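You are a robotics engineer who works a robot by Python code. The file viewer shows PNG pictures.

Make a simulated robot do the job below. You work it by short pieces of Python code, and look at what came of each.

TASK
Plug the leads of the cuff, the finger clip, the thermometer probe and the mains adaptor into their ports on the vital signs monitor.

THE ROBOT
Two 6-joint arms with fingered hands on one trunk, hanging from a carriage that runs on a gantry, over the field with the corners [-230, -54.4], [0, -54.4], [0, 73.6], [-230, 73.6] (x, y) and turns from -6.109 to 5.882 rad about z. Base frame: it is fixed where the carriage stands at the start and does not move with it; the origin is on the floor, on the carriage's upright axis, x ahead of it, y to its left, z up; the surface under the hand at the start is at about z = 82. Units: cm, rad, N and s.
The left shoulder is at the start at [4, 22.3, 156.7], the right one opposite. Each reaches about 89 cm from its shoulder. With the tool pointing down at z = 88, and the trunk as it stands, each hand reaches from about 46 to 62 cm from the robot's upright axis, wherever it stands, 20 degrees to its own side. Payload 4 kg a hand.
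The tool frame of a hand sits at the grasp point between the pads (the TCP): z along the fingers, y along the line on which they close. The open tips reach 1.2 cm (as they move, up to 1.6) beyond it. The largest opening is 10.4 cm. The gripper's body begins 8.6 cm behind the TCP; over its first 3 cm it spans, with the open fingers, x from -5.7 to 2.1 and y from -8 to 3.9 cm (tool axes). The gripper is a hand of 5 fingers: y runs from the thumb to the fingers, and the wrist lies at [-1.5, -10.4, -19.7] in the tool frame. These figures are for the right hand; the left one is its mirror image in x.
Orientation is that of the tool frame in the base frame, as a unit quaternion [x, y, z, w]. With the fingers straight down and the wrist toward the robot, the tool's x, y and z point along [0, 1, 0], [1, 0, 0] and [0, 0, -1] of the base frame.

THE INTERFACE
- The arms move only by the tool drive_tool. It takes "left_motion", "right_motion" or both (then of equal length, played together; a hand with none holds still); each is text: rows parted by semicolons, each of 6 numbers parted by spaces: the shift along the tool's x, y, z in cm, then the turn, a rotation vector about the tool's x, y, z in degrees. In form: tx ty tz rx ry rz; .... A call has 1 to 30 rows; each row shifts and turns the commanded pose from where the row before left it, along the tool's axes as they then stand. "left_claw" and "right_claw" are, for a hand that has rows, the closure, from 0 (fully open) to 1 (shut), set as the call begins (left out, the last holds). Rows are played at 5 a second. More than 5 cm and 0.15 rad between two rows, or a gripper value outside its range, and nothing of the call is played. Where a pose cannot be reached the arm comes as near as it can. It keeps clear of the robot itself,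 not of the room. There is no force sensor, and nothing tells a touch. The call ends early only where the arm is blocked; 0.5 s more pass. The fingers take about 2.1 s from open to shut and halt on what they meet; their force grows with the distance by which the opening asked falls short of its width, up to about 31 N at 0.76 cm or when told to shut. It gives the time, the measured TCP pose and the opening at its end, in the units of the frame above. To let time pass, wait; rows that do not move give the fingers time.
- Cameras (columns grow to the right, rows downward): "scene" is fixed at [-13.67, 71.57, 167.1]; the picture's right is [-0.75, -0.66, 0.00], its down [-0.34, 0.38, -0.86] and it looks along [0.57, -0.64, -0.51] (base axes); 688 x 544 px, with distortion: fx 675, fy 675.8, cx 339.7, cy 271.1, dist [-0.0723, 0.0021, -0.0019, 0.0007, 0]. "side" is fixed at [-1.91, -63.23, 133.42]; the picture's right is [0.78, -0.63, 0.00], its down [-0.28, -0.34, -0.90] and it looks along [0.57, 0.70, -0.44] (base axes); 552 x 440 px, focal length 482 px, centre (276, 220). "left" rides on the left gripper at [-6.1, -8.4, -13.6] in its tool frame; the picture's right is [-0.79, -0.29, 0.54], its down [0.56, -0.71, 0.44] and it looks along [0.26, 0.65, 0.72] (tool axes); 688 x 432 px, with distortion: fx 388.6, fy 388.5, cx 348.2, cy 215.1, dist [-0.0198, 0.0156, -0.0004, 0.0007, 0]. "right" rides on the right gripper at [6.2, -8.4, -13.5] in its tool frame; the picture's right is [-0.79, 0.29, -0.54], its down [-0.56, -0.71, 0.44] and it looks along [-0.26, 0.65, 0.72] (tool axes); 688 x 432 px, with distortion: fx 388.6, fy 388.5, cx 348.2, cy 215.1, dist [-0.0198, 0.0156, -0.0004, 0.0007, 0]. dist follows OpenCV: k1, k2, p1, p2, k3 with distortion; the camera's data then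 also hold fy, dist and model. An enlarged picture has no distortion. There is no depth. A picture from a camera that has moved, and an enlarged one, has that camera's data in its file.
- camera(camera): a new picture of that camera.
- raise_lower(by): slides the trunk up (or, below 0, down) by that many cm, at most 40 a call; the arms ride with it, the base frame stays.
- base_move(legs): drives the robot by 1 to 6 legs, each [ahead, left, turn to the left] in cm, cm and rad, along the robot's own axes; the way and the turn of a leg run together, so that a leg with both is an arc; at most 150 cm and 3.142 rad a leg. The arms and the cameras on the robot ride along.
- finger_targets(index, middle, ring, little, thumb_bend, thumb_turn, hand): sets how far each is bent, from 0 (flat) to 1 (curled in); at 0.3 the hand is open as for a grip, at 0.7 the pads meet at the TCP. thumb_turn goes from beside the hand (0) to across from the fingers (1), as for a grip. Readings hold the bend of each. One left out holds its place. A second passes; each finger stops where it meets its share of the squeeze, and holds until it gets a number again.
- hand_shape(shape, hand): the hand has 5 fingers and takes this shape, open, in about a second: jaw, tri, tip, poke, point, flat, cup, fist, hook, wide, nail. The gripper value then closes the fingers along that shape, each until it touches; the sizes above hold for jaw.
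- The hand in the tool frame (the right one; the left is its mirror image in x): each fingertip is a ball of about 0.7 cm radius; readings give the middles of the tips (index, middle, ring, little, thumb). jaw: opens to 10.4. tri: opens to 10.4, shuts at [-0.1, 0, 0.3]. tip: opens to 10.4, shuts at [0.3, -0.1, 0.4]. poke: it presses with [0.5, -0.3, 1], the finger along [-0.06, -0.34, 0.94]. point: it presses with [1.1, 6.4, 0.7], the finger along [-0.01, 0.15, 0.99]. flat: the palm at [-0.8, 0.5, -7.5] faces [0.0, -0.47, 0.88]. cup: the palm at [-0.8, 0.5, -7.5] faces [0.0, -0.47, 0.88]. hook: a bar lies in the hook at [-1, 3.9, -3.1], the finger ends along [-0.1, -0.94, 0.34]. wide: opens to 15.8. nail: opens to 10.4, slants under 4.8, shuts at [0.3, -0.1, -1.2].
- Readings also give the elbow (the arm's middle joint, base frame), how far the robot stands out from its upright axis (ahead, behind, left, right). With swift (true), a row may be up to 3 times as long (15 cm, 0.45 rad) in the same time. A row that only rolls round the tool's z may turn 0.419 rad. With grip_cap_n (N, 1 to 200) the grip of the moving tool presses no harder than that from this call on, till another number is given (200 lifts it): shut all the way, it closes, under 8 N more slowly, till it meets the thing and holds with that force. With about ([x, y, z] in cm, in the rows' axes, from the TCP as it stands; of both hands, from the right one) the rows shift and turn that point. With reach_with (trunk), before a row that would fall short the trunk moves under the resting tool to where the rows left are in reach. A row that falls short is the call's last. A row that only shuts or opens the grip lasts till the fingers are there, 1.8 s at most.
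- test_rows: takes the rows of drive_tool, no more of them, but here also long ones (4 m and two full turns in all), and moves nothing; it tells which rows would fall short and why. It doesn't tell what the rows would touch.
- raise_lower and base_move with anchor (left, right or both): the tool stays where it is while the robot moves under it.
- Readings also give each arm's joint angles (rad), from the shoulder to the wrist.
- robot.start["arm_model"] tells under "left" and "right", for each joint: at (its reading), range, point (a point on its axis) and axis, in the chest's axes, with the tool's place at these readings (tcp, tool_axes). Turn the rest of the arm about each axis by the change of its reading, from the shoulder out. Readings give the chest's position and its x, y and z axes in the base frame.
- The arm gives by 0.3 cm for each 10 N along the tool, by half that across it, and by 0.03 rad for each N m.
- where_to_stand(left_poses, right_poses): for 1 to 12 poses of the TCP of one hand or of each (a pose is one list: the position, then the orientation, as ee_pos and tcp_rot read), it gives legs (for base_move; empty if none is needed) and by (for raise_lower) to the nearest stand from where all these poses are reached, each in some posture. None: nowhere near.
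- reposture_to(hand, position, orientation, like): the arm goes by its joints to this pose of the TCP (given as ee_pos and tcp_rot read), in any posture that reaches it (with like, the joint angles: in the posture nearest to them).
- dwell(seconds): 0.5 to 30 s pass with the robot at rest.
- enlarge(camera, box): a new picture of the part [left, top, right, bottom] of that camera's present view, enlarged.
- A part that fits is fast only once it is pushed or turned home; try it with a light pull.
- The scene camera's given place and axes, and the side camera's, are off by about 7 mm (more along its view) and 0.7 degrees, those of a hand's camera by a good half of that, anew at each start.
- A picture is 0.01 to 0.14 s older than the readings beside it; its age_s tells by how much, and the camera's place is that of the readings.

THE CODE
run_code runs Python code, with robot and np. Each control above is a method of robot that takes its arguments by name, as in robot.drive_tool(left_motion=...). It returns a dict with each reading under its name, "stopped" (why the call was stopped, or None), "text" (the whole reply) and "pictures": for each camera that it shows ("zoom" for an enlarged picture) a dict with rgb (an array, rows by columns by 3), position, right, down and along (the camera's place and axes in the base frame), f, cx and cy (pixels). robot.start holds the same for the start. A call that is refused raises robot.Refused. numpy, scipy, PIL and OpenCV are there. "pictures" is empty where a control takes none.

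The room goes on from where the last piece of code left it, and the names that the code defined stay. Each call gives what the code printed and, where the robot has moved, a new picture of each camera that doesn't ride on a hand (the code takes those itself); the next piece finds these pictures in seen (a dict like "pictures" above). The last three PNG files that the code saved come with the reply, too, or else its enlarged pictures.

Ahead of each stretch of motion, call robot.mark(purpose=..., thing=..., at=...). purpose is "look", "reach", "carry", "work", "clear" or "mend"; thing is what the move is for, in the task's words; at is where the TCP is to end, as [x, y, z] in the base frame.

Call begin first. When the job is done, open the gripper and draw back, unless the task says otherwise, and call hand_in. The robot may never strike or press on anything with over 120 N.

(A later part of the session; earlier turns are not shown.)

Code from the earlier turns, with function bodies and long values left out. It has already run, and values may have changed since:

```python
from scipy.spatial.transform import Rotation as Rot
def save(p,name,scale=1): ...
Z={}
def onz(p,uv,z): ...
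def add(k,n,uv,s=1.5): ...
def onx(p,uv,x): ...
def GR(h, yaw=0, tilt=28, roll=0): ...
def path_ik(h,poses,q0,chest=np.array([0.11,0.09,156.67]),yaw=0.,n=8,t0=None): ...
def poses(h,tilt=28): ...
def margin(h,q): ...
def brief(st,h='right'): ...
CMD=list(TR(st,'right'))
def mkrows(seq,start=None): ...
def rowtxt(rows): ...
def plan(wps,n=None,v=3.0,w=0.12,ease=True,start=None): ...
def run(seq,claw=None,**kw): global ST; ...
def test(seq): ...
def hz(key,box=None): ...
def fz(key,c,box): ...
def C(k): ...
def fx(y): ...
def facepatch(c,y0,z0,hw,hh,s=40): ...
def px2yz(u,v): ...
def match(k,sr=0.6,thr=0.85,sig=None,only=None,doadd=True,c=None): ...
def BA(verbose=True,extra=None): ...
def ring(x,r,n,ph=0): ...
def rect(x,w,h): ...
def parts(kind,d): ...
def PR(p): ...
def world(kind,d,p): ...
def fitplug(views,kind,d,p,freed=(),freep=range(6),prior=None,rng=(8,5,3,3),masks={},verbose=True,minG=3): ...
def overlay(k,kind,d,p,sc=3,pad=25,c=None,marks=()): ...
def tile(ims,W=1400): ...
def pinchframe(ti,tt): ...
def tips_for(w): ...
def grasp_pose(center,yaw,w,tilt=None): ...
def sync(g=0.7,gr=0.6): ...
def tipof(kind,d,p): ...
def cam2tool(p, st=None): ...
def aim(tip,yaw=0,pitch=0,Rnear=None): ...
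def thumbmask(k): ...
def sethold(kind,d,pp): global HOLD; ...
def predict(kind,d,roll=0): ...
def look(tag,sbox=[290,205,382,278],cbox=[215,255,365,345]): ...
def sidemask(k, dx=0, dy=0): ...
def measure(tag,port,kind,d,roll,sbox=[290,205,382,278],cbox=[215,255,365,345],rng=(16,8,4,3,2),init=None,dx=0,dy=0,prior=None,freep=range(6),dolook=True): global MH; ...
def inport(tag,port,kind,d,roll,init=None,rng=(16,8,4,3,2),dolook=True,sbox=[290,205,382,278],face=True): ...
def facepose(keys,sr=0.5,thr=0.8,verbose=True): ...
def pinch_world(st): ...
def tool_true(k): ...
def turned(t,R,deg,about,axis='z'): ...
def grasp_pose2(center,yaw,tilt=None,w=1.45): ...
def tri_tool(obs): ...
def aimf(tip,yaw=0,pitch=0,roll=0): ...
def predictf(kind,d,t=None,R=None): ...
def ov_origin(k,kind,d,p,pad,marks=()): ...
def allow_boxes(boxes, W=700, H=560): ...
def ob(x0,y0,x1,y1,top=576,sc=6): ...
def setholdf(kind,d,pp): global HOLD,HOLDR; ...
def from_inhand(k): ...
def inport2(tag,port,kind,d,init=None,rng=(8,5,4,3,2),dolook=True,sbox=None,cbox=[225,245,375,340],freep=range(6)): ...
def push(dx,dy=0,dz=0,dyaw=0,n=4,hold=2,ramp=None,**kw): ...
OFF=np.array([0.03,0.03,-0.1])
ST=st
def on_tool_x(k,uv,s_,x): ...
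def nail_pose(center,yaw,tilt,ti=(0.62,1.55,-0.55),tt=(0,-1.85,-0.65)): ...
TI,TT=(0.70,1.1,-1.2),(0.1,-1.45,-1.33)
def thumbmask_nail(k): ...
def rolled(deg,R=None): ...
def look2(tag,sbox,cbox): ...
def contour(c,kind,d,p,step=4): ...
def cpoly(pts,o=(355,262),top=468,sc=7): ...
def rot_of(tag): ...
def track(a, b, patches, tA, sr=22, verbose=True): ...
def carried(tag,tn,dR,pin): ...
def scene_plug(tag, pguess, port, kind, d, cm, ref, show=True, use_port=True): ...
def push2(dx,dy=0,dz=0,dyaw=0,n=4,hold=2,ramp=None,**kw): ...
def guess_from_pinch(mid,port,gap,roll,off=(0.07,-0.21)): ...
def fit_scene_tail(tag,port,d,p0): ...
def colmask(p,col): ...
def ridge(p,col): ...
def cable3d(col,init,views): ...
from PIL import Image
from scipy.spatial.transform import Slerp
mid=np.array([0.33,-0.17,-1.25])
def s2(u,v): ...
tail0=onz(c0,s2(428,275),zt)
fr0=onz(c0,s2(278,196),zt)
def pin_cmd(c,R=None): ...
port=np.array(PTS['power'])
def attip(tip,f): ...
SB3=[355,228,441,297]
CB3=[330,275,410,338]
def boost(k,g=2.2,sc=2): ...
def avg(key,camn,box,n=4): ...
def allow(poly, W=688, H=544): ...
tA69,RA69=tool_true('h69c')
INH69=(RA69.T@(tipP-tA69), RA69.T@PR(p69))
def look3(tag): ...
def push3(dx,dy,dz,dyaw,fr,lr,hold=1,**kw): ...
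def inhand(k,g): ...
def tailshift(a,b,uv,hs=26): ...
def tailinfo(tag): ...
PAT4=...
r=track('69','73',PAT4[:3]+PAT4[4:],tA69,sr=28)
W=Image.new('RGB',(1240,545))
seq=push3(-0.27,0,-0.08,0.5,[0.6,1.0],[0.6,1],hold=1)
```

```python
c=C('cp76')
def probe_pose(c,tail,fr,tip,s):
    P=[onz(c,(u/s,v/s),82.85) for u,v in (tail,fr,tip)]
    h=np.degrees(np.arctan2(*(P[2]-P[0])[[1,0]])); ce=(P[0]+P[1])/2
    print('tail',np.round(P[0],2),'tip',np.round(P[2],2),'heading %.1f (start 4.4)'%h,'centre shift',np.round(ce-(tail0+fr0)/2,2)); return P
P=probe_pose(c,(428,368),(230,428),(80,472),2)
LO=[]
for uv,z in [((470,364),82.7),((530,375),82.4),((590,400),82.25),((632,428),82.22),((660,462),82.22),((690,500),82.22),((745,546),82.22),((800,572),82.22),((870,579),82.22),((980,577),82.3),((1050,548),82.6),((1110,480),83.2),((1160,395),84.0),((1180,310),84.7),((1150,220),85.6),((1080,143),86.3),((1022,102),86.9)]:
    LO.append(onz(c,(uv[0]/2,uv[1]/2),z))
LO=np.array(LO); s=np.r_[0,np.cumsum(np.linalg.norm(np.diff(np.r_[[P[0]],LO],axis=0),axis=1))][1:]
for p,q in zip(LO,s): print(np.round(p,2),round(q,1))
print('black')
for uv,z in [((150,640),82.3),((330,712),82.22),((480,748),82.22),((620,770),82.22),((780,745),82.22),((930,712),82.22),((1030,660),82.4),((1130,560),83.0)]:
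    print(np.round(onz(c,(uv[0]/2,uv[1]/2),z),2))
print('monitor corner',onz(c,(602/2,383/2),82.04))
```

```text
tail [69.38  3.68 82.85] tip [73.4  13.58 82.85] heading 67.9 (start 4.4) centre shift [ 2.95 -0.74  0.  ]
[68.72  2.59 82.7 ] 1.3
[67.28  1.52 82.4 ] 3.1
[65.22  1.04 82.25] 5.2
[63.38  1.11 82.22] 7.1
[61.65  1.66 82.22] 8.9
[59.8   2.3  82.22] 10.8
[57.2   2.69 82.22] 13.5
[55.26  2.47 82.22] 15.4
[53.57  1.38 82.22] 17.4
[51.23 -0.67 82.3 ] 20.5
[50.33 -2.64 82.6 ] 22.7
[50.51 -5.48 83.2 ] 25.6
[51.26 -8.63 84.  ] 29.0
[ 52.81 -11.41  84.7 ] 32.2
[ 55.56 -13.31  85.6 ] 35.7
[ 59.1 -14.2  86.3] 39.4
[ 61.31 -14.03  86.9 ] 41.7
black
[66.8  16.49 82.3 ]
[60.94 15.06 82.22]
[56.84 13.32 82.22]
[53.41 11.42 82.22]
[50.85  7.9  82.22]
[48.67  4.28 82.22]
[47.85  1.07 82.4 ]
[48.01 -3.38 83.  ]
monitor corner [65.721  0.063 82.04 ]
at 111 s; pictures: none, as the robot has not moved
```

```python
t0,R0=CMD[0].copy(),CMD[1].copy()
ctrL=np.array([58.2,2.6,82.82])
tL,RL=nail_pose(ctrL,-14,12,TI,TT)
w1=(t0-3.2*R0[:,2],R0)
sl=Slerp([0,1],Rot.from_matrix([R0,RL]))
def atp(p,f):
    R=sl(f).as_matrix(); return (np.array(p)-R@mid-OFF,R)
wps=[atp([58.0,-14,92.0],0.3),atp([57.0,-4,91.8],0.75),atp([57.6,2.5,88.5],1.0),atp([58.1,2.7,85.0],1.0),(tL,RL)]
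seqA=[(t0,R0)]*3+plan([w1],n=3)
seqB=plan(wps,n=17,start=w1)
for t,R in seqA[3:]+seqB:
    print('pinch',np.round(t+R@mid,1),'cam',np.round(t+R@np.array([6.2,-8.4,-13.5]),1),'PIP',np.round(t+R@np.array([0.9,4.3,-2.7]),1),'MCP',np.round(t+R@np.array([0.9,4.2,-7.2]),1))
test(seqA+seqB)
tE=tL+np.array([-5.1,5.1,0])
test(seqA[3:]+seqB+plan([(tE,RL)],n=6,start=(tL,RL)))
```

```text
pinch [ 62.  -20.1  88.2] cam [ 65.2 -18.7 103.7] PIP [ 60.8 -24.7  87.9] MCP [ 59.3 -25.9  91.9]
pinch [ 61.7 -20.4  89.1] cam [ 64.9 -19.  104.6] PIP [ 60.5 -25.   88.8] MCP [ 58.9 -26.2  92.9]
pinch [ 61.3 -20.7  90.1] cam [ 64.5 -19.3 105.6] PIP [ 60.1 -25.3  89.8] MCP [ 58.5 -26.5  93.8]
pinch [ 60.5 -19.6  90.6] cam [ 63.9 -17.9 106. ] PIP [ 59.3 -24.2  90.4] MCP [ 57.8 -25.3  94.5]
pinch [ 59.8 -18.4  91.1] cam [ 63.3 -16.4 106.5] PIP [ 58.5 -22.9  91. ] MCP [ 57.  -24.   95.1]
pinch [ 59.  -17.1  91.6] cam [ 62.8 -14.8 106.9] PIP [ 57.7 -21.6  91.6] MCP [ 56.2 -22.5  95.7]
pinch [ 58.4 -15.6  92. ] cam [ 62.3 -13.  107.1] PIP [ 57.  -20.1  92.1] MCP [ 55.6 -20.9  96.3]
pinch [ 57.9 -13.9  92.1] cam [ 62.1 -10.9 107.1] PIP [ 56.5 -18.4  92.3] MCP [ 55.1 -19.1  96.6]
pinch [ 57.6 -11.9  92.1] cam [ 62.1  -8.6 107. ] PIP [ 56.1 -16.4  92.5] MCP [ 54.8 -16.9  96.8]
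pinch [57.3 -9.7 92.1] cam [ 62.1  -5.9 106.7] PIP [ 55.7 -14.2  92.7] MCP [ 54.5 -14.5  97. ]
pinch [57.1 -7.4 92. ] cam [ 62.3  -3.2 106.4] PIP [ 55.5 -11.8  92.8] MCP [ 54.3 -12.   97.2]
pinch [57.  -5.1 91.9] cam [ 62.5  -0.5 106.1] PIP [55.3 -9.5 92.9] MCP [54.2 -9.5 97.3]
pinch [57.  -2.9 91.8] cam [ 62.8   2.1 105.6] PIP [55.2 -7.2 92.9] MCP [54.3 -7.  97.3]
pinch [57.1 -0.5 91. ] cam [ 63.2   4.8 104.7] PIP [55.4 -4.7 92.3] MCP [54.4 -4.4 96.7]
pinch [57.3  1.5 89.9] cam [ 63.7   7.1 103.4] PIP [55.5 -2.7 91.3] MCP [54.7 -2.2 95.7]
pinch [57.5  2.4 88.7] cam [ 64.1   8.3 102. ] PIP [55.7 -1.6 90.3] MCP [54.9 -1.1 94.7]
pinch [57.8  2.6 87.3] cam [ 64.4   8.4 100.5] PIP [55.9 -1.5 88.9] MCP [55.1 -1.  93.3]
pinch [58.   2.7 85.7] cam [64.6  8.5 98.9] PIP [56.2 -1.4 87.2] MCP [55.4 -0.9 91.6]
pinch [58.1  2.7 84.2] cam [64.7  8.5 97.5] PIP [56.2 -1.4 85.8] MCP [55.4 -0.9 90.2]
pinch [58.1  2.6 82.9] cam [64.7  8.4 96.1] PIP [56.3 -1.5 84.4] MCP [55.5 -1.  88.8]
every row is in reach
right fingertips at the last pose, as now bent (base frame): [[57.9, 1.8, 82.8], [56.1, 3.8, 86.9], [54.5, 4.7, 87.3], [53.2, 5.8, 87.4], [58.4, 3.9, 82.8]]
every row is in reach
right fingertips at the last pose, as now bent (base frame): [[52.8, 6.9, 82.8], [51.0, 8.9, 86.9], [49.4, 9.8, 87.2], [48.1, 10.9, 87.4], [53.3, 9.0, 82.8]]
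at 111 s; pictures: scene, side
```

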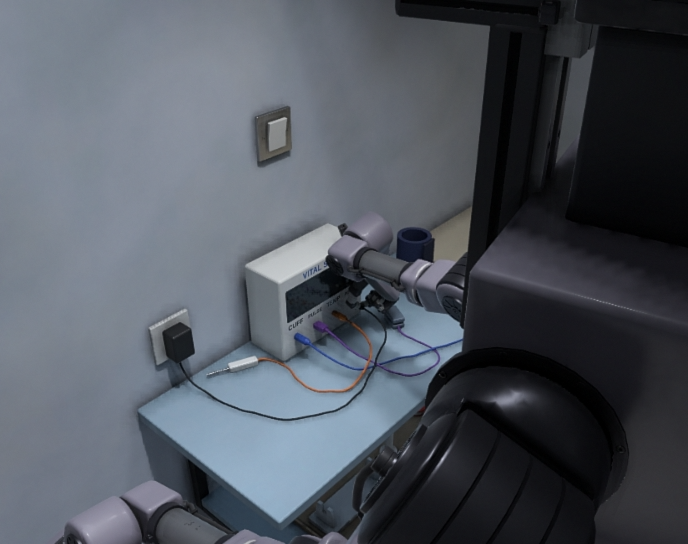

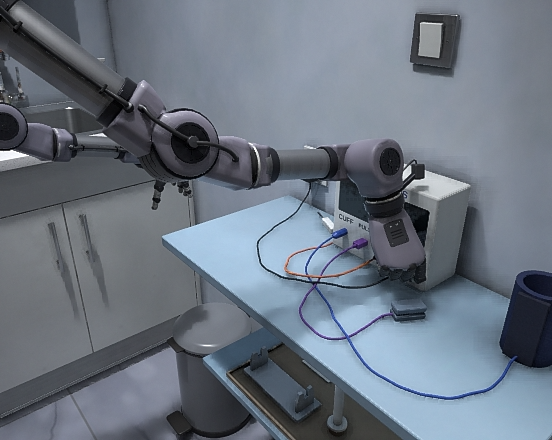

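```python
robot.mark(purpose='clear',thing="the mains adaptor's plug",at=[round(float(x),1) for x in w1[0]])
run(seqA,claw=0.79)
robot.mark(purpose='mend',thing="the thermometer probe, turned by its lead",at=[round(float(x),1) for x in tL])
run(seqB,claw=0.85,grip_cap_n=6)
hz('h77'); save(Z['h77'],'a_hand.png',2)
fz('s77','side',[320,215,430,303]); save(Z['s77'],'a_side.png',2)
fz('c77','scene',[285,280,375,351]); save(Z['c77'],'a_scene.png',1.6)
print(pinch_world(ST))
```

```text
t 113.4 stopped None pos [61.52, -20.34, 88.72] q [0.957, -0.17, 0.152, -0.18] w 2.21 tips [0.72, 1.71, -1.15] [0.14, -1.87, -1.26] bend [0.72, 0.93, 0.95, 0.96, 0.5, 1.0] j [0.51, 0.503, 0.0, 0.972, 0.143, -1.405, 1.948] chest [-2.75, 27.26, 136.71]
  read-cmd [ 0.128  0.036 -0.122] [ 0.121 -0.118 -0.089]
t 117.2 stopped None pos [58.09, 2.48, 81.51] q [0.966, -0.234, 0.104, 0.027] w 1.45 tips [0.66, 1.4, -1.14] [0.11, -1.53, -1.28] bend [0.73, 0.93, 0.95, 0.96, 0.5, 1.0] j [0.677, -0.045, 0.0, 0.494, -0.644, -1.515, 2.501] chest [-2.74, 27.27, 136.72]
  read-cmd [ 0.108  0.009 -0.089] [-0.205  0.093  0.281]
(array([57.807,  1.056, 82.77 ]), array([58.645,  3.92 , 82.779]))
at 117 s; pictures: scene, side, a_hand.png, a_side.png, a_scene.png
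```

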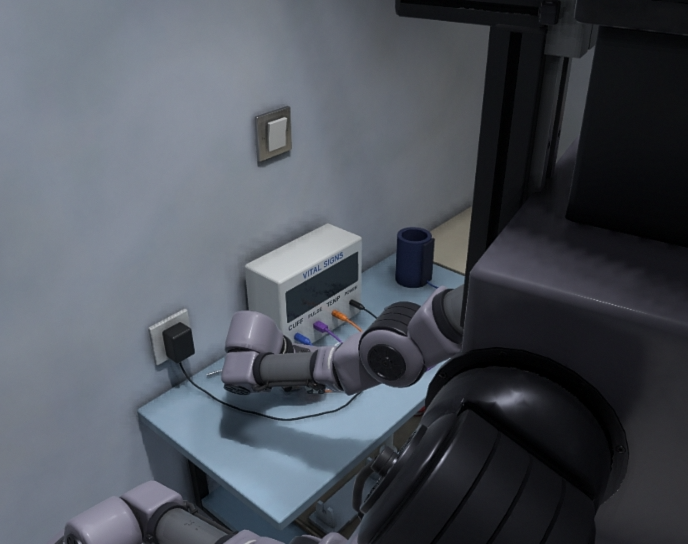

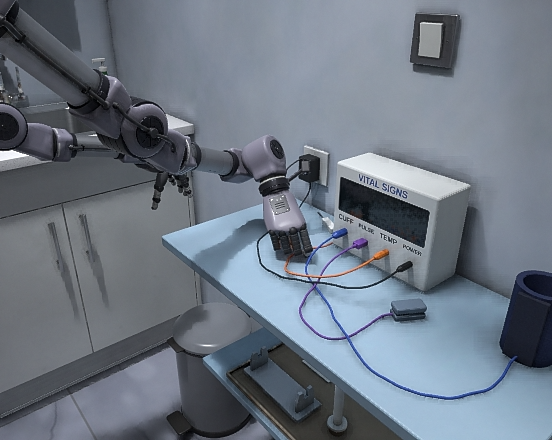

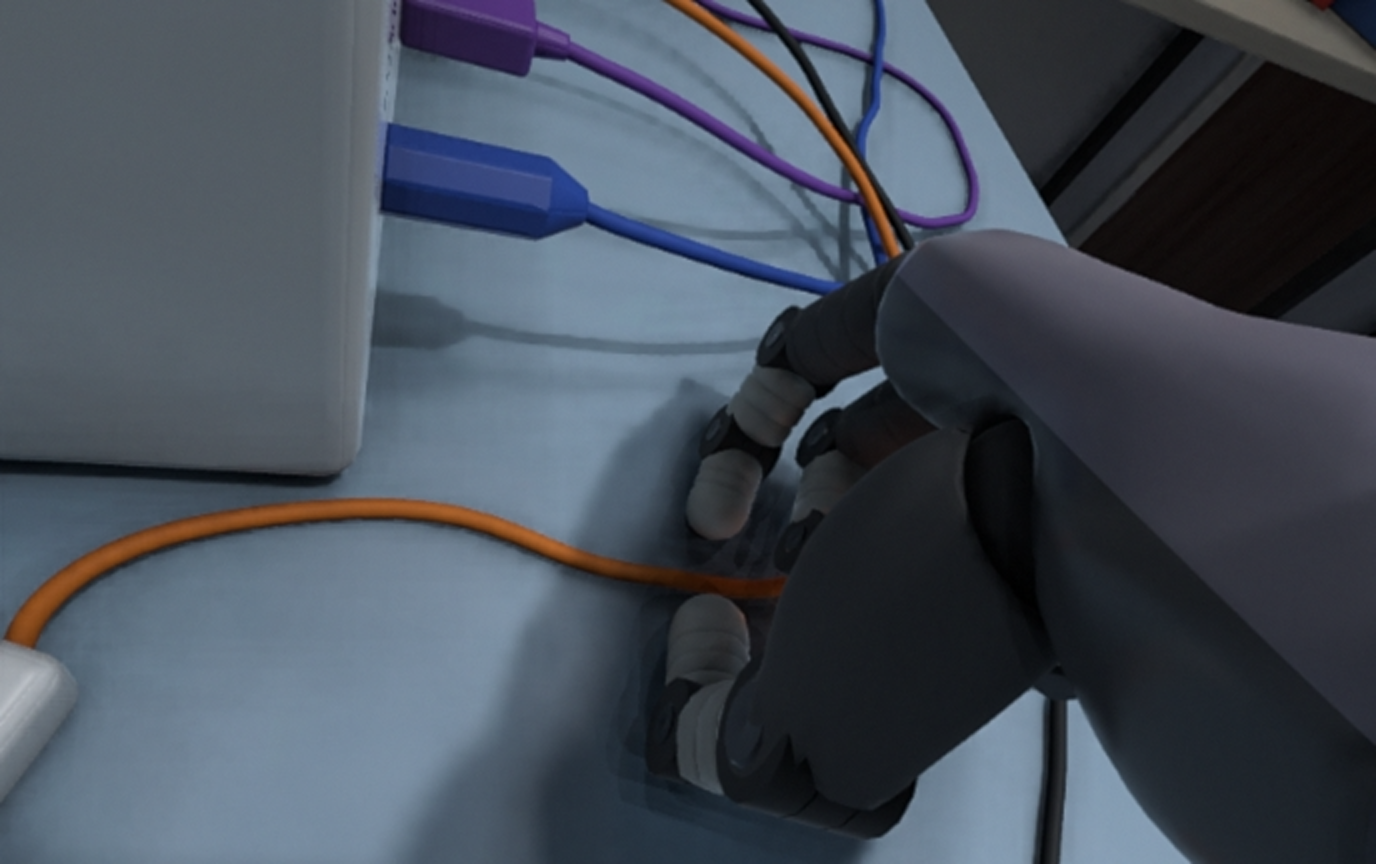

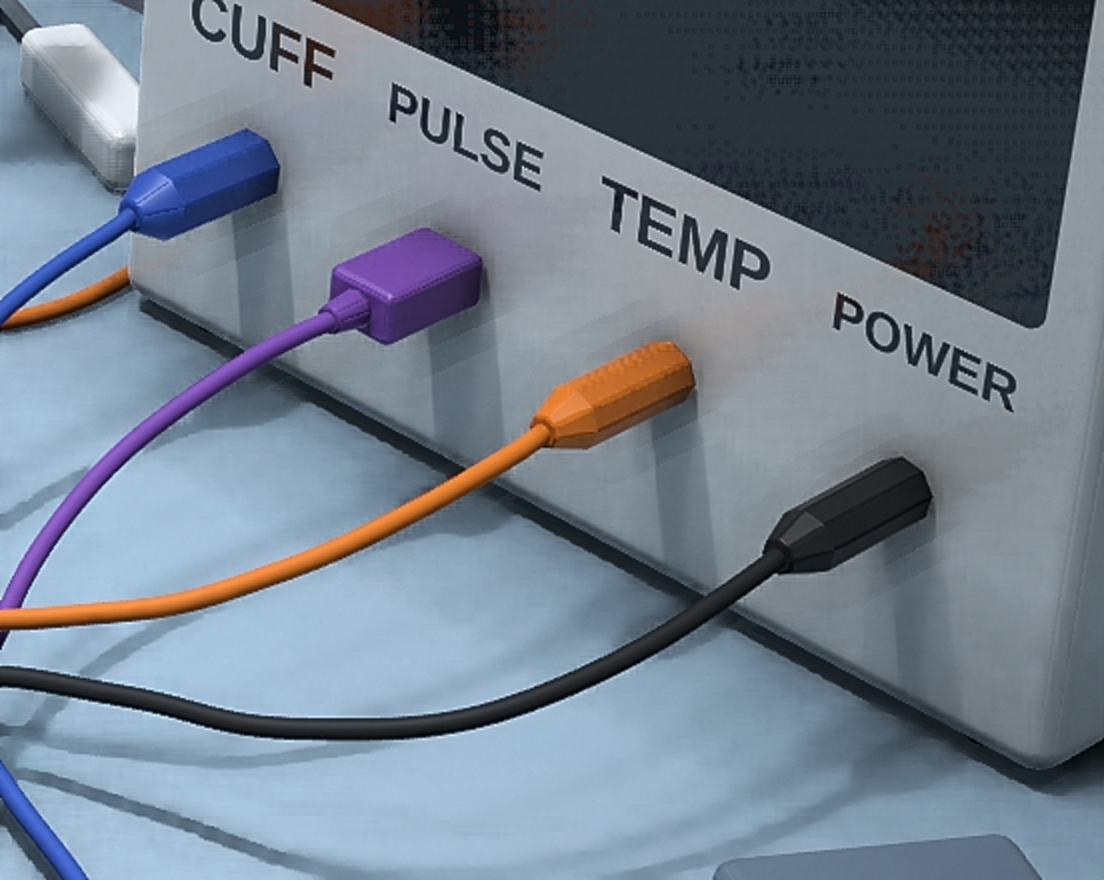

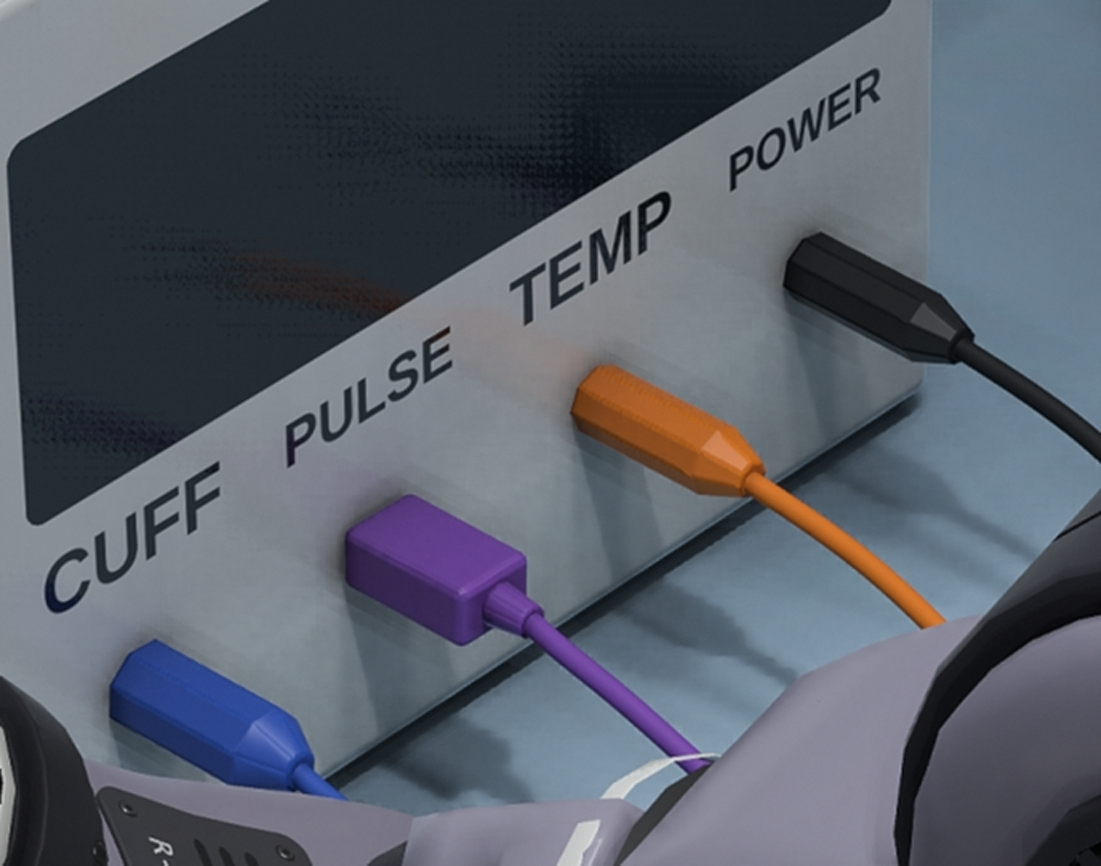

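```python
t1=CMD[0]+np.array([0,0.05,-0.12]); R1=CMD[1].copy()
tE=t1+np.array([-5.0,5.0,0.17])
seq=[(t1,R1)]*4+plan([(t1+np.array([-0.6,0.7,0.12]),R1),(tE,R1)],n=9,start=(t1,R1))
robot.mark(purpose='mend',thing="the thermometer probe, turned by its lead",at=[round(float(x),1) for x in tE])
run(seq,claw=1.0,grip_cap_n=5)
hz('h78'); save(Z['h78'],'a_hand.png',2)
fz('sp78','side',[245,195,385,307]); save(Z['sp78'],'a_side.png',2)
print(pinch_world(ST))
```

```text
t 120.3 stopped None pos [52.87, 7.61, 81.58] q [0.966, -0.234, 0.104, 0.027] w 0.03 tips [0.62, 0.32, -1.14] [0.12, -0.92, -1.2] bend [0.76, 1.0, 1.0, 1.0, 0.54, 1.0] j [0.482, -0.154, 0.0, 0.819, -0.726, -1.662, 2.475] chest [-2.74, 27.27, 136.71]
  read-cmd [-0.112  0.089 -0.069] [-0.205  0.093  0.281]
(array([53.047,  7.164, 82.827]), array([53.169,  8.495, 82.775]))
at 120 s; pictures: scene, side, a_hand.png, a_side.png
```

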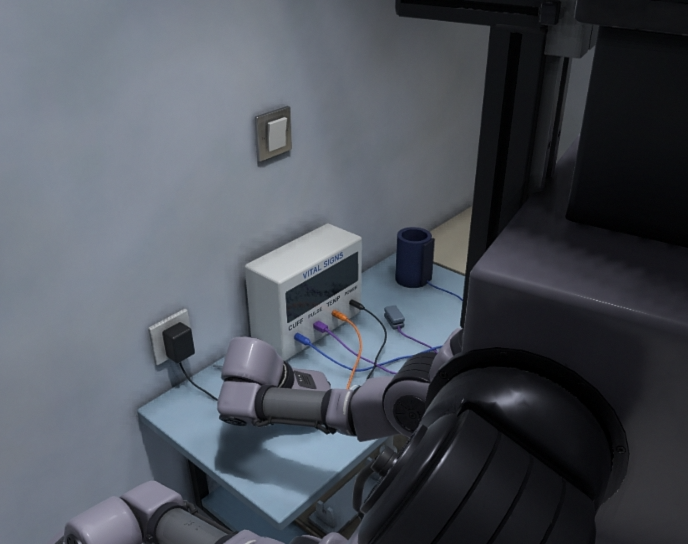

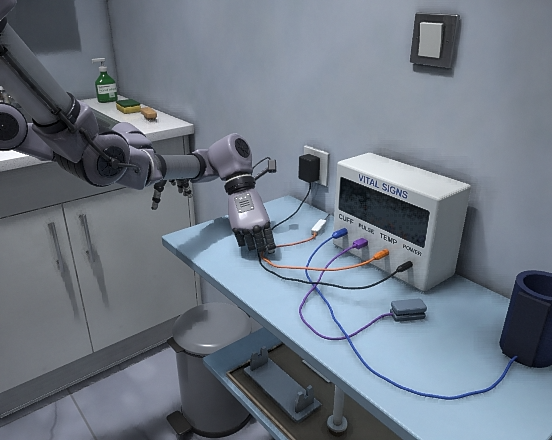

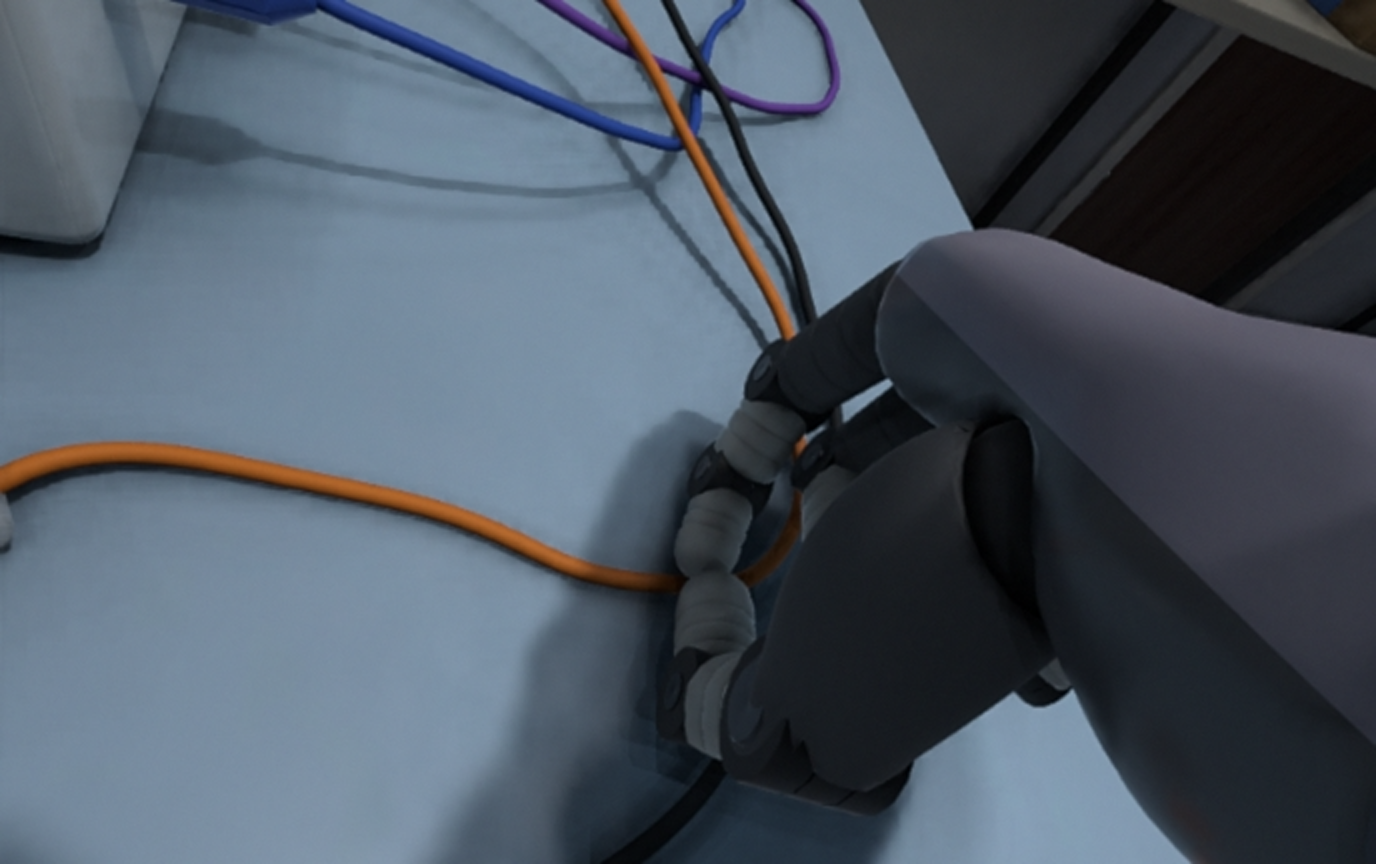

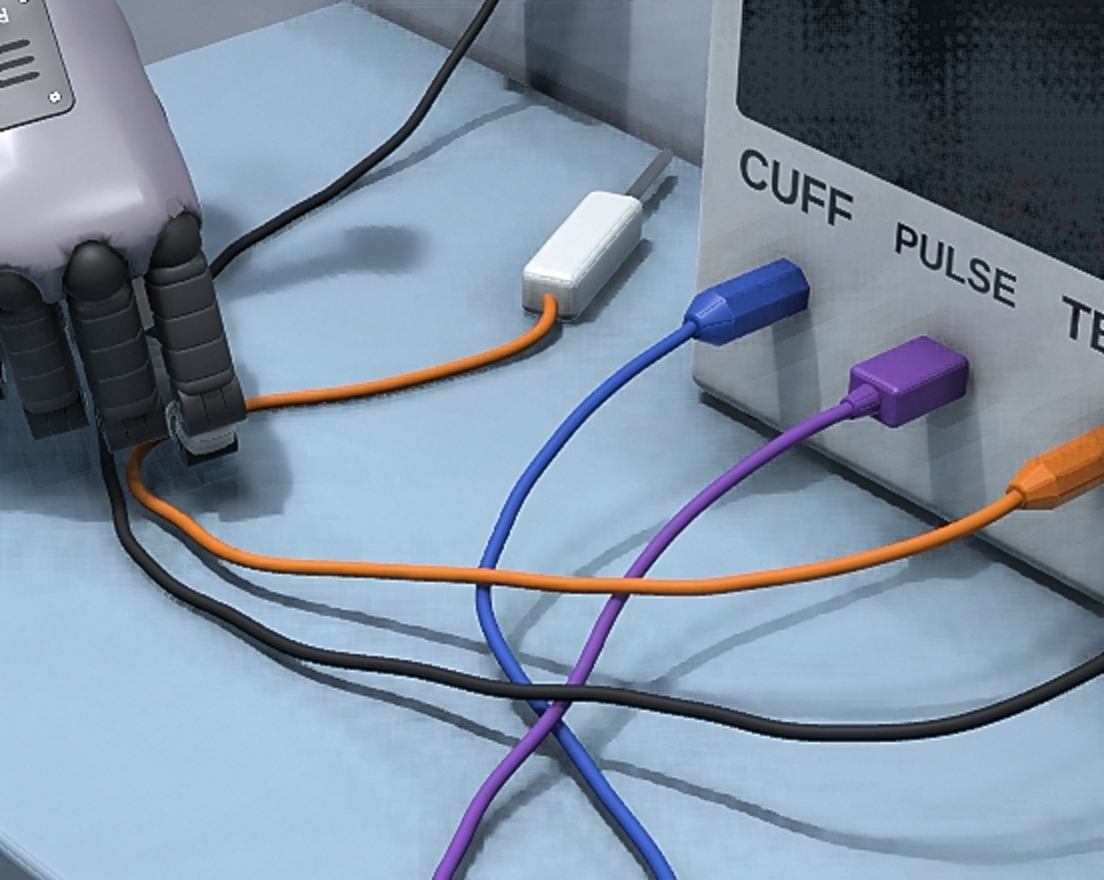

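```python
c=C('sp78')
P=probe_pose(c,(549,298),(626,202),(669,153),2)
pts=[]
for uv,z in [((150,445),82.25),((135,475),82.3),((175,520),82.4),((240,560),82.8),((350,570),83.5),((490,578),84.3),((640,587),84.9),((780,578),85.4),((930,538),86.1),((1012,498),86.9)]:
    pts.append(onz(c,(uv[0]/2,uv[1]/2),z))
pts=np.array([[53.1,7.8,82.3]]+pts); print(np.round(pts,1)); print('length',np.linalg.norm(np.diff(pts,axis=0),axis=1).sum(),'chord',np.linalg.norm(pts[0]-pts[-1]))
```

```text
tail [65.27  5.98 82.85] tip [74.79 10.72 82.85] heading 26.5 (start 4.4) centre shift [0.73 0.25 0.  ]
[[ 53.1   7.8  82.3]
 [ 51.9   7.3  82.2]
 [ 50.5   6.2  82.3]
 [ 49.8   3.6  82.4]
 [ 49.5   0.5  82.8]
 [ 50.6  -2.4  83.5]
 [ 52.1  -5.8  84.3]
 [ 54.   -9.1  84.9]
 [ 56.3 -11.4  85.4]
 [ 59.5 -13.2  86.1]
 [ 61.4 -14.   86.9]]
length 29.031226720192524 chord 23.807684038722734
at 120 s; pictures: none, as the robot has not moved
```

```python
t1,R1=CMD[0].copy(),CMD[1].copy()
tE=t1+np.array([-1.3,0.9,0.0])
robot.mark(purpose='mend',thing="the thermometer probe, turned by its lead",at=[round(float(x),1) for x in tE])
run(plan([(tE,R1)],n=3))
fz('sp79','side',[245,195,385,307])
tU=tE+np.array([-0.6,0.1,4.5])
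robot.mark(purpose='clear',thing="the thermometer probe's lead",at=[round(float(x),1) for x in tU])
run([(tE,R1)]*2+plan([(tU,R1)],n=4),claw=0.82)
fz('sp80','side',[245,195,385,307])
W=Image.new('RGB',(1104,440)); W.paste(Image.fromarray(Z['sp79']['rgb']),(0,0)); W.paste(Image.fromarray(Z['sp80']['rgb']),(552,0)); W.save('a_fix.png')
save(Z['sp80'],'a_side.png',2)
```

```text
t 121.3 stopped None pos [51.58, 8.57, 81.52] q [0.966, -0.234, 0.104, 0.026] w 0.03 tips [0.57, 0.37, -1.1] [0.12, -0.92, -1.2] bend [0.76, 0.97, 0.99, 1.0, 0.54, 1.0] j [0.442, -0.178, 0.0, 0.88, -0.749, -1.684, 2.47] chest [-2.74, 27.27, 136.71]
  read-cmd [-0.102  0.149 -0.129] [-0.094  0.066  0.293]
t 123.6 stopped None pos [50.88, 8.69, 86.07] q [0.966, -0.234, 0.104, 0.026] w 1.87 tips [0.71, 1.57, -1.16] [0.12, -1.77, -1.35] bend [0.72, 0.93, 0.95, 0.96, 0.5, 1.0] j [0.398, -0.201, 0.0, 1.084, -0.791, -1.803, 2.36] chest [-2.75, 27.27, 136.71]
  read-cmd [-0.202  0.169 -0.079] [-0.094  0.066  0.293]
at 124 s; pictures: scene, side, a_fix.png, a_side.png
```

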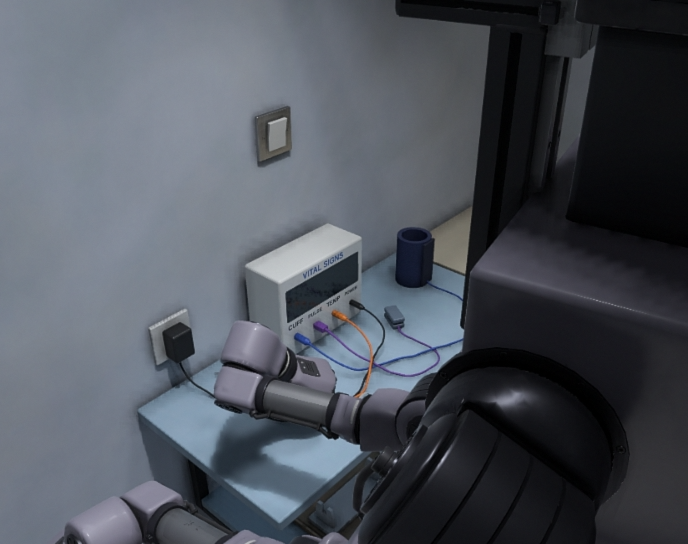

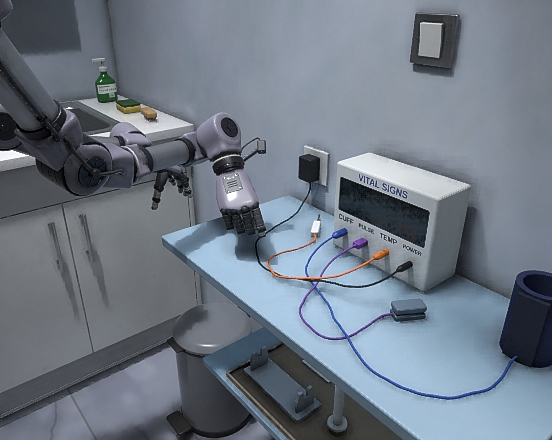

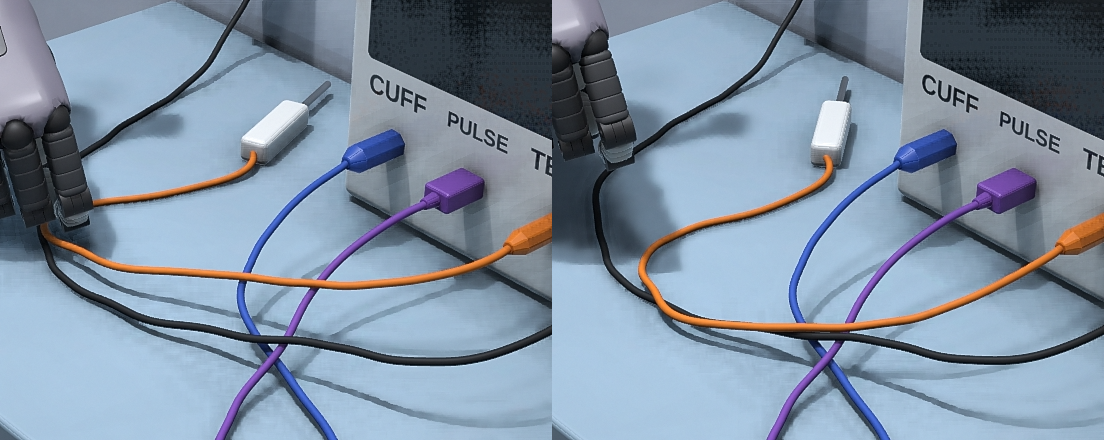

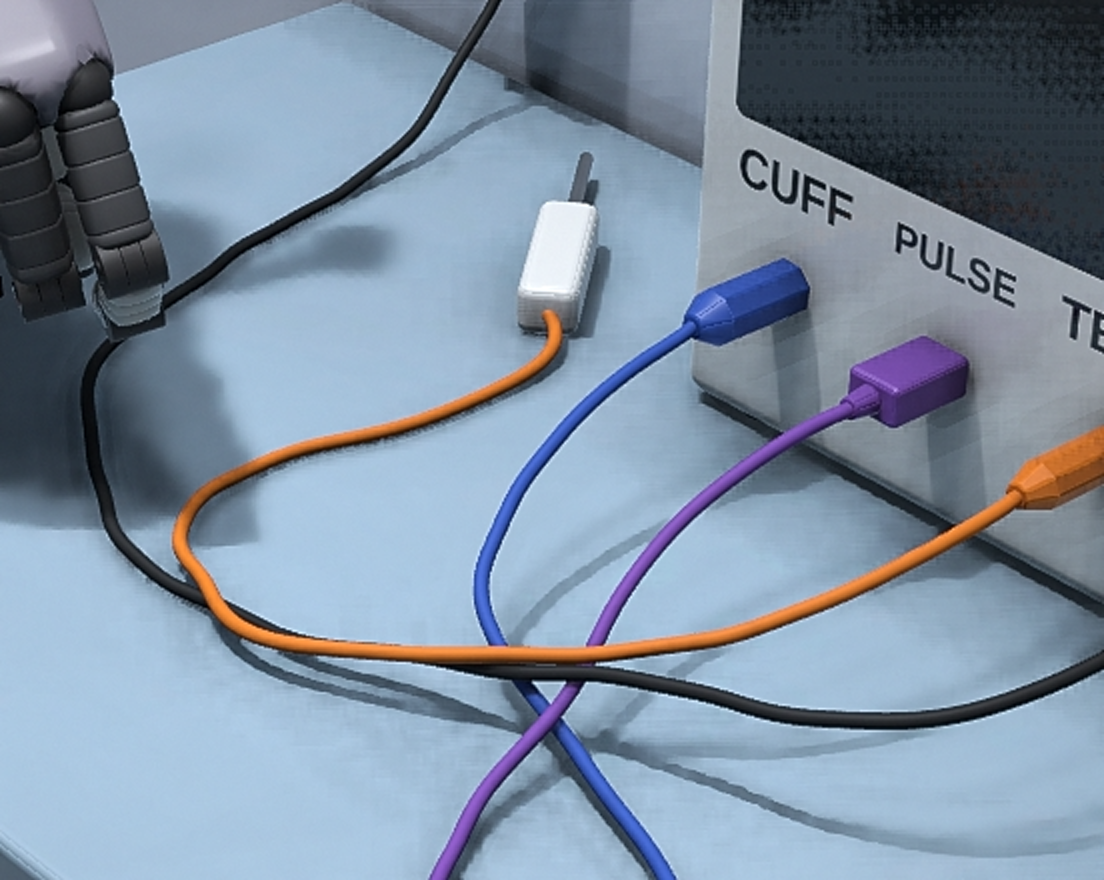

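```python
print('held:'); P=probe_pose(C('sp79'),(251,153),(304,107),(330,83),1)
print('now:'); P=probe_pose(C('sp80'),(549,314),(577,210),(586,156),2)
hz('h80'); save(Z['h80'],'a_hand.png',2)
fz('sq80','side',[295,200,345,240]); save(Z['sq80'],'a_side.png',1.5)
c=C('sp80')
pts=[P[0]]
for uv,z in [((556,340),82.7),((535,366),82.4),((480,397),82.25),((400,428),82.22),((310,445),82.22),((240,472),82.22),((195,505),82.22),((180,545),82.3),((215,605),82.6),((280,643),83.0),((400,652),83.6),((540,655),84.2),((720,638),85.0),((870,577),86.0),((1012,498),86.9)]:
    pts.append(onz(c,(uv[0]/2,uv[1]/2),z))
pts=np.array(pts); print(np.round(pts,1))
```

```text
held:
tail [63.89  6.47 82.85] tip [73.91 10.23 82.85] heading 20.6 (start 4.4) centre shift [-0.45  0.36  0.  ]
now:
tail [64.59  5.27 82.85] tip [72.64 12.17 82.85] heading 40.6 (start 4.4) centre shift [-0.36  0.16  0.  ]
[[ 64.6   5.3  82.8]
 [ 63.9   4.2  82.7]
 [ 62.8   3.9  82.4]
 [ 60.6   3.7  82.2]
 [ 57.7   3.8  82.2]
 [ 55.2   4.6  82.2]
 [ 52.9   4.7  82.2]
 [ 50.9   4.1  82.2]
 [ 49.2   2.7  82.3]
 [ 47.9  -0.5  82.6]
 [ 47.6  -3.3  83. ]
 [ 49.   -6.1  83.6]
 [ 50.9  -9.   84.2]
 [ 53.8 -12.   85. ]
 [ 57.2 -13.4  86. ]
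 [ 61.4 -14.   86.9]]
at 124 s; pictures: a_hand.png, a_side.png
```

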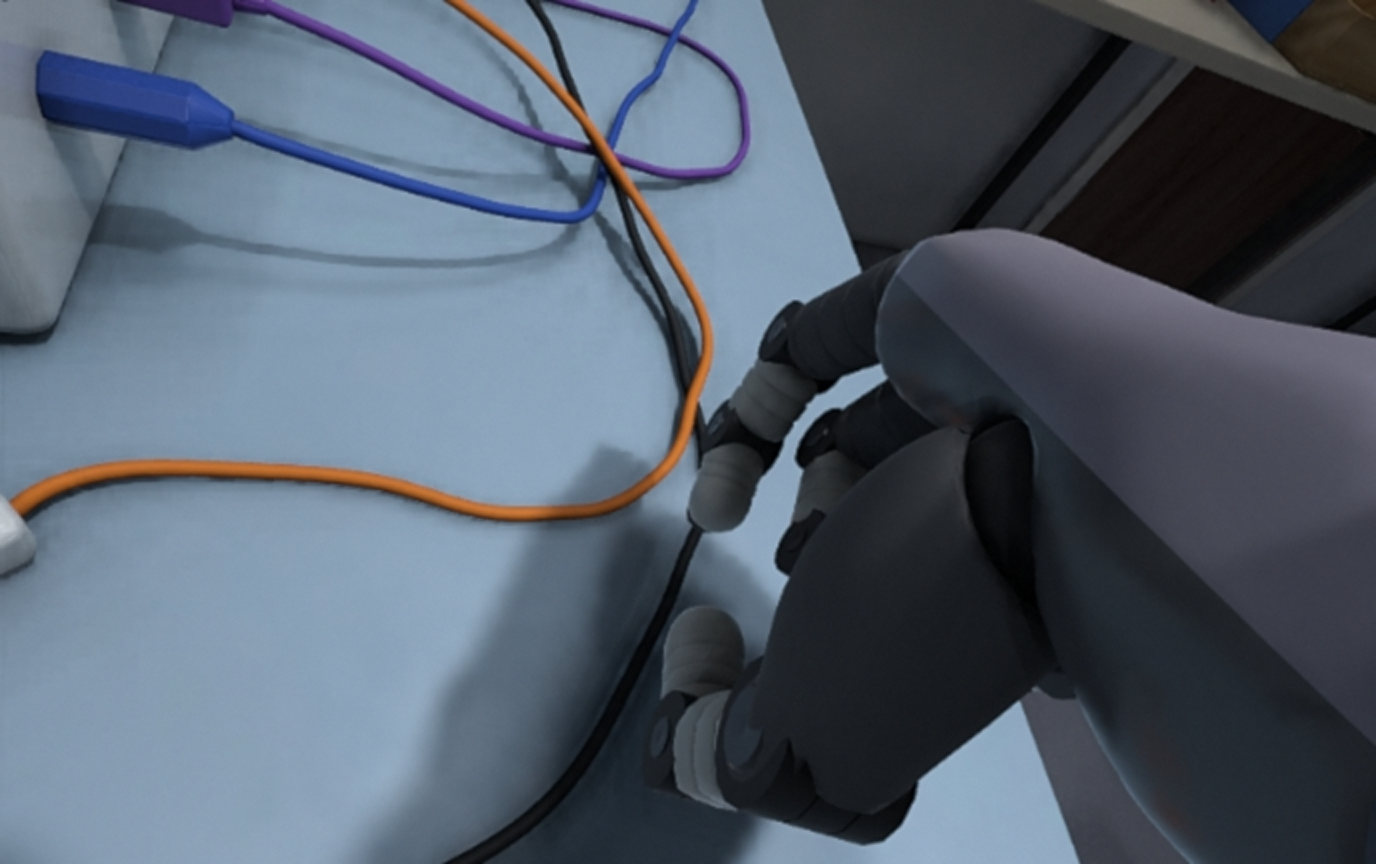

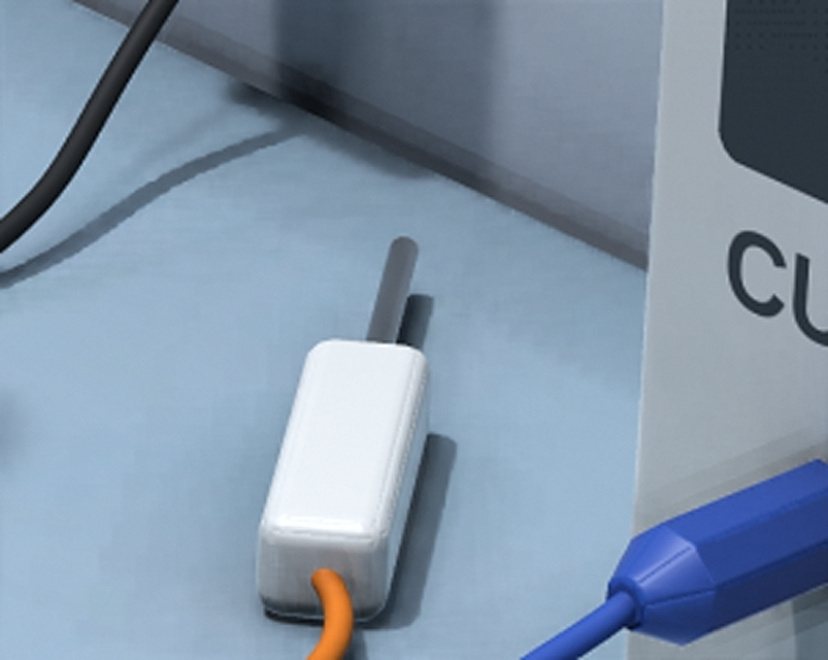

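```python
c=C('cp76')
print('wall foot',[np.round(onz(c,(u/2,v/2),82.04),1) for u,v in [(0,470),(200,352),(380,243)]])
print('monitor side foot',[np.round(onz(c,(u/2,v/2),82.04),1) for u,v in [(392,265),(500,330),(590,383)]])
cq=C('sq80')
print('top corners',[np.round(onz(cq,(u/1.5,v/1.5),83.62),2) for u,v in [(262,522),(388,532),(312,342),(425,348)]])
Rstd=np.array([[0,1,0],[1,0,0],[0,0,-1.]])
def Rpoke(yaw,pitch,lean):
    return Rot.from_euler('z',yaw,degrees=True).as_matrix()@Rot.from_euler('x',-lean,degrees=True).as_matrix()@Rot.from_euler('y',-pitch,degrees=True).as_matrix()@Rstd
RP=Rpoke(5,20,10); print(RP, 'finger',RP@np.array([-0.06,-0.34,0.94]))
ball=np.array([0.54,-0.06,0.34])
t0,R0=CMD[0].copy(),CMD[1].copy()
sl=Slerp([0,1],Rot.from_matrix([R0,RP]))
def atb(p,f=1.0):
    R=sl(f).as_matrix(); return (np.array(p)-R@ball-OFF,R)
wps=[atb([54,9.8,88.0],0.3),atb([60,11,89.0],0.72),atb([65.6,11.4,87.0],1),atb([66.7,11.0,83.0],1)]
seqP=plan(wps,n=19)
for t,R in seqP: print('ball',np.round(t+R@ball,1),'cam',np.round(t+R@np.array([6.2,-8.4,-13.5]),1),'wrist',np.round(t+R@np.array([-1.5,-10.4,-19.7]),1),'little',np.round(t+R@np.array([-5.8,2,-3]),1))
push=plan([atb([68.6,8.9,82.95]),atb([69.4,7.3,82.95])],n=7,start=seqP[-1])
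t,R=push[-1]
for q in [(-5.8,4.1,-2),(-5.8,-2,-2),(-5.8,4.1,-9),(-5.8,-5.5,-12.9),(2.3,4.1,-2),(2.3,4.1,-9)]: print(q,np.round(t+R@np.array(q),1))
test(seqP+push)
```

```text
wall foot [array([76.1, 14.5, 82. ]), array([75.9,  7.1, 82. ]), array([75.9, -0.2, 82. ])]
monitor side foot [array([74.8,  0.3, 82. ]), array([69.9,  0.3, 82. ]), array([66. ,  0.3, 82. ])]
top corners [array([64.  ,  5.92, 83.62]), array([65.12,  4.64, 83.62]), array([68.29,  9.52, 83.62]), array([69.4 ,  8.38, 83.62])]
[[-0.086  0.931  0.355]
 [ 0.981  0.141 -0.133]
 [-0.174  0.337 -0.925]] finger [ 0.022 -0.232 -0.974]
ball [51.9  8.5 86.3] cam [ 57.5  15.6 100.8] wrist [ 50.1  21.  105.2] little [44.7  9.3 88.2]
ball [52.2  8.8 86.7] cam [ 57.2  16.8 101. ] wrist [ 49.4  21.5 105.2] little [45.   9.  88.7]
ball [52.5  9.  87.1] cam [ 56.8  17.9 101.1] wrist [ 48.6  22.  105.3] little [45.3  8.6 89.1]
ball [52.9  9.3 87.5] cam [ 56.4  19.  101.2] wrist [ 47.8  22.3 105.3] little [45.9  8.1 89.6]
ball [53.4  9.5 87.8] cam [ 55.8  20.  101.1] wrist [ 46.9  22.5 105.2] little [46.5  7.6 90. ]
ball [54.   9.8 88.1] cam [ 55.1  21.  101. ] wrist [ 46.   22.5 105.1] little [47.4  7.1 90.5]
ball [54.7 10.  88.3] cam [ 54.4  21.8 100.8] wrist [ 45.2  22.2 104.9] little [48.5  6.6 90.9]
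ball [55.5 10.2 88.6] cam [ 53.7  22.4 100.5] wrist [ 44.6  21.7 104.8] little [49.9  6.1 91.3]
ball [56.5 10.4 88.8] cam [ 53.   22.7 100.2] wrist [ 44.1  20.9 104.6] little [51.6  5.7 91.8]
ball [57.6 10.6 89. ] cam [52.4 22.7 99.9] wrist [ 43.9  19.9 104.5] little [53.4  5.4 92.2]
ball [58.7 10.8 89.1] cam [52.  22.5 99.6] wrist [ 44.   18.6 104.4] little [55.4  5.1 92.6]
ball [59.8 11.  89.1] cam [51.6 22.  99.2] wrist [ 44.3  17.3 104.3] little [57.4  5.  92.9]
ball [61.  11.1 89. ] cam [51.4 21.4 98.8] wrist [ 44.9  15.9 104.1] little [59.4  5.1 93.1]
ball [62.3 11.2 88.7] cam [51.6 20.6 98.3] wrist [ 45.8  14.5 103.9] little [61.5  5.2 93.1]
ball [63.5 11.3 88.3] cam [51.8 19.7 97.6] wrist [ 46.8  13.2 103.5] little [63.4  5.4 92.9]
ball [64.6 11.4 87.8] cam [52.1 18.8 97. ] wrist [ 47.9  12.  103.1] little [65.1  5.6 92.5]
ball [65.4 11.4 87.2] cam [52.4 17.8 96.3] wrist [ 48.8  10.8 102.6] little [66.6  5.8 92.1]
ball [66.1 11.3 85.8] cam [52.9 17.5 94.8] wrist [ 49.5  10.5 101.2] little [67.4  5.8 90.7]
ball [66.7 11.  83.1] cam [53.5 17.2 92.1] wrist [50.1 10.2 98.5] little [67.9  5.5 88. ]
(-5.8, 4.1, -2) [73.   1.9 87.7]
(-5.8, -2, -2) [67.3  1.1 85.7]
(-5.8, 4.1, -9) [70.5  2.9 94.2]
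(-5.8, -5.5, -12.9) [60.2  2.  94.6]
(2.3, 4.1, -2) [72.3  9.9 86.3]
(2.3, 4.1, -9) [69.8 10.8 92.8]
right hand would fall short: row 2, 3, 4, 5, 6, 7, 8, 9, 10, 11, 12, 13, 14, 15, 16, 17, 18, 19, 20, 21, 22, 23, 24, 25, 26 (row 2: the arm would meet the robot's body; short by 0.3 cm and 0.052 rad; another posture of the arm reaches the last pose; with reach_with the robot looks for a place from which the rows are in reach)
right fingertips at the last pose, as now bent (base frame): [[70.2, 8.0, 84.9], [67.3, 6.5, 87.7], [66.9, 5.0, 88.6], [66.5, 3.5, 89.5], [67.1, 6.9, 83.9]]
at 124 s; pictures: scene, side
```

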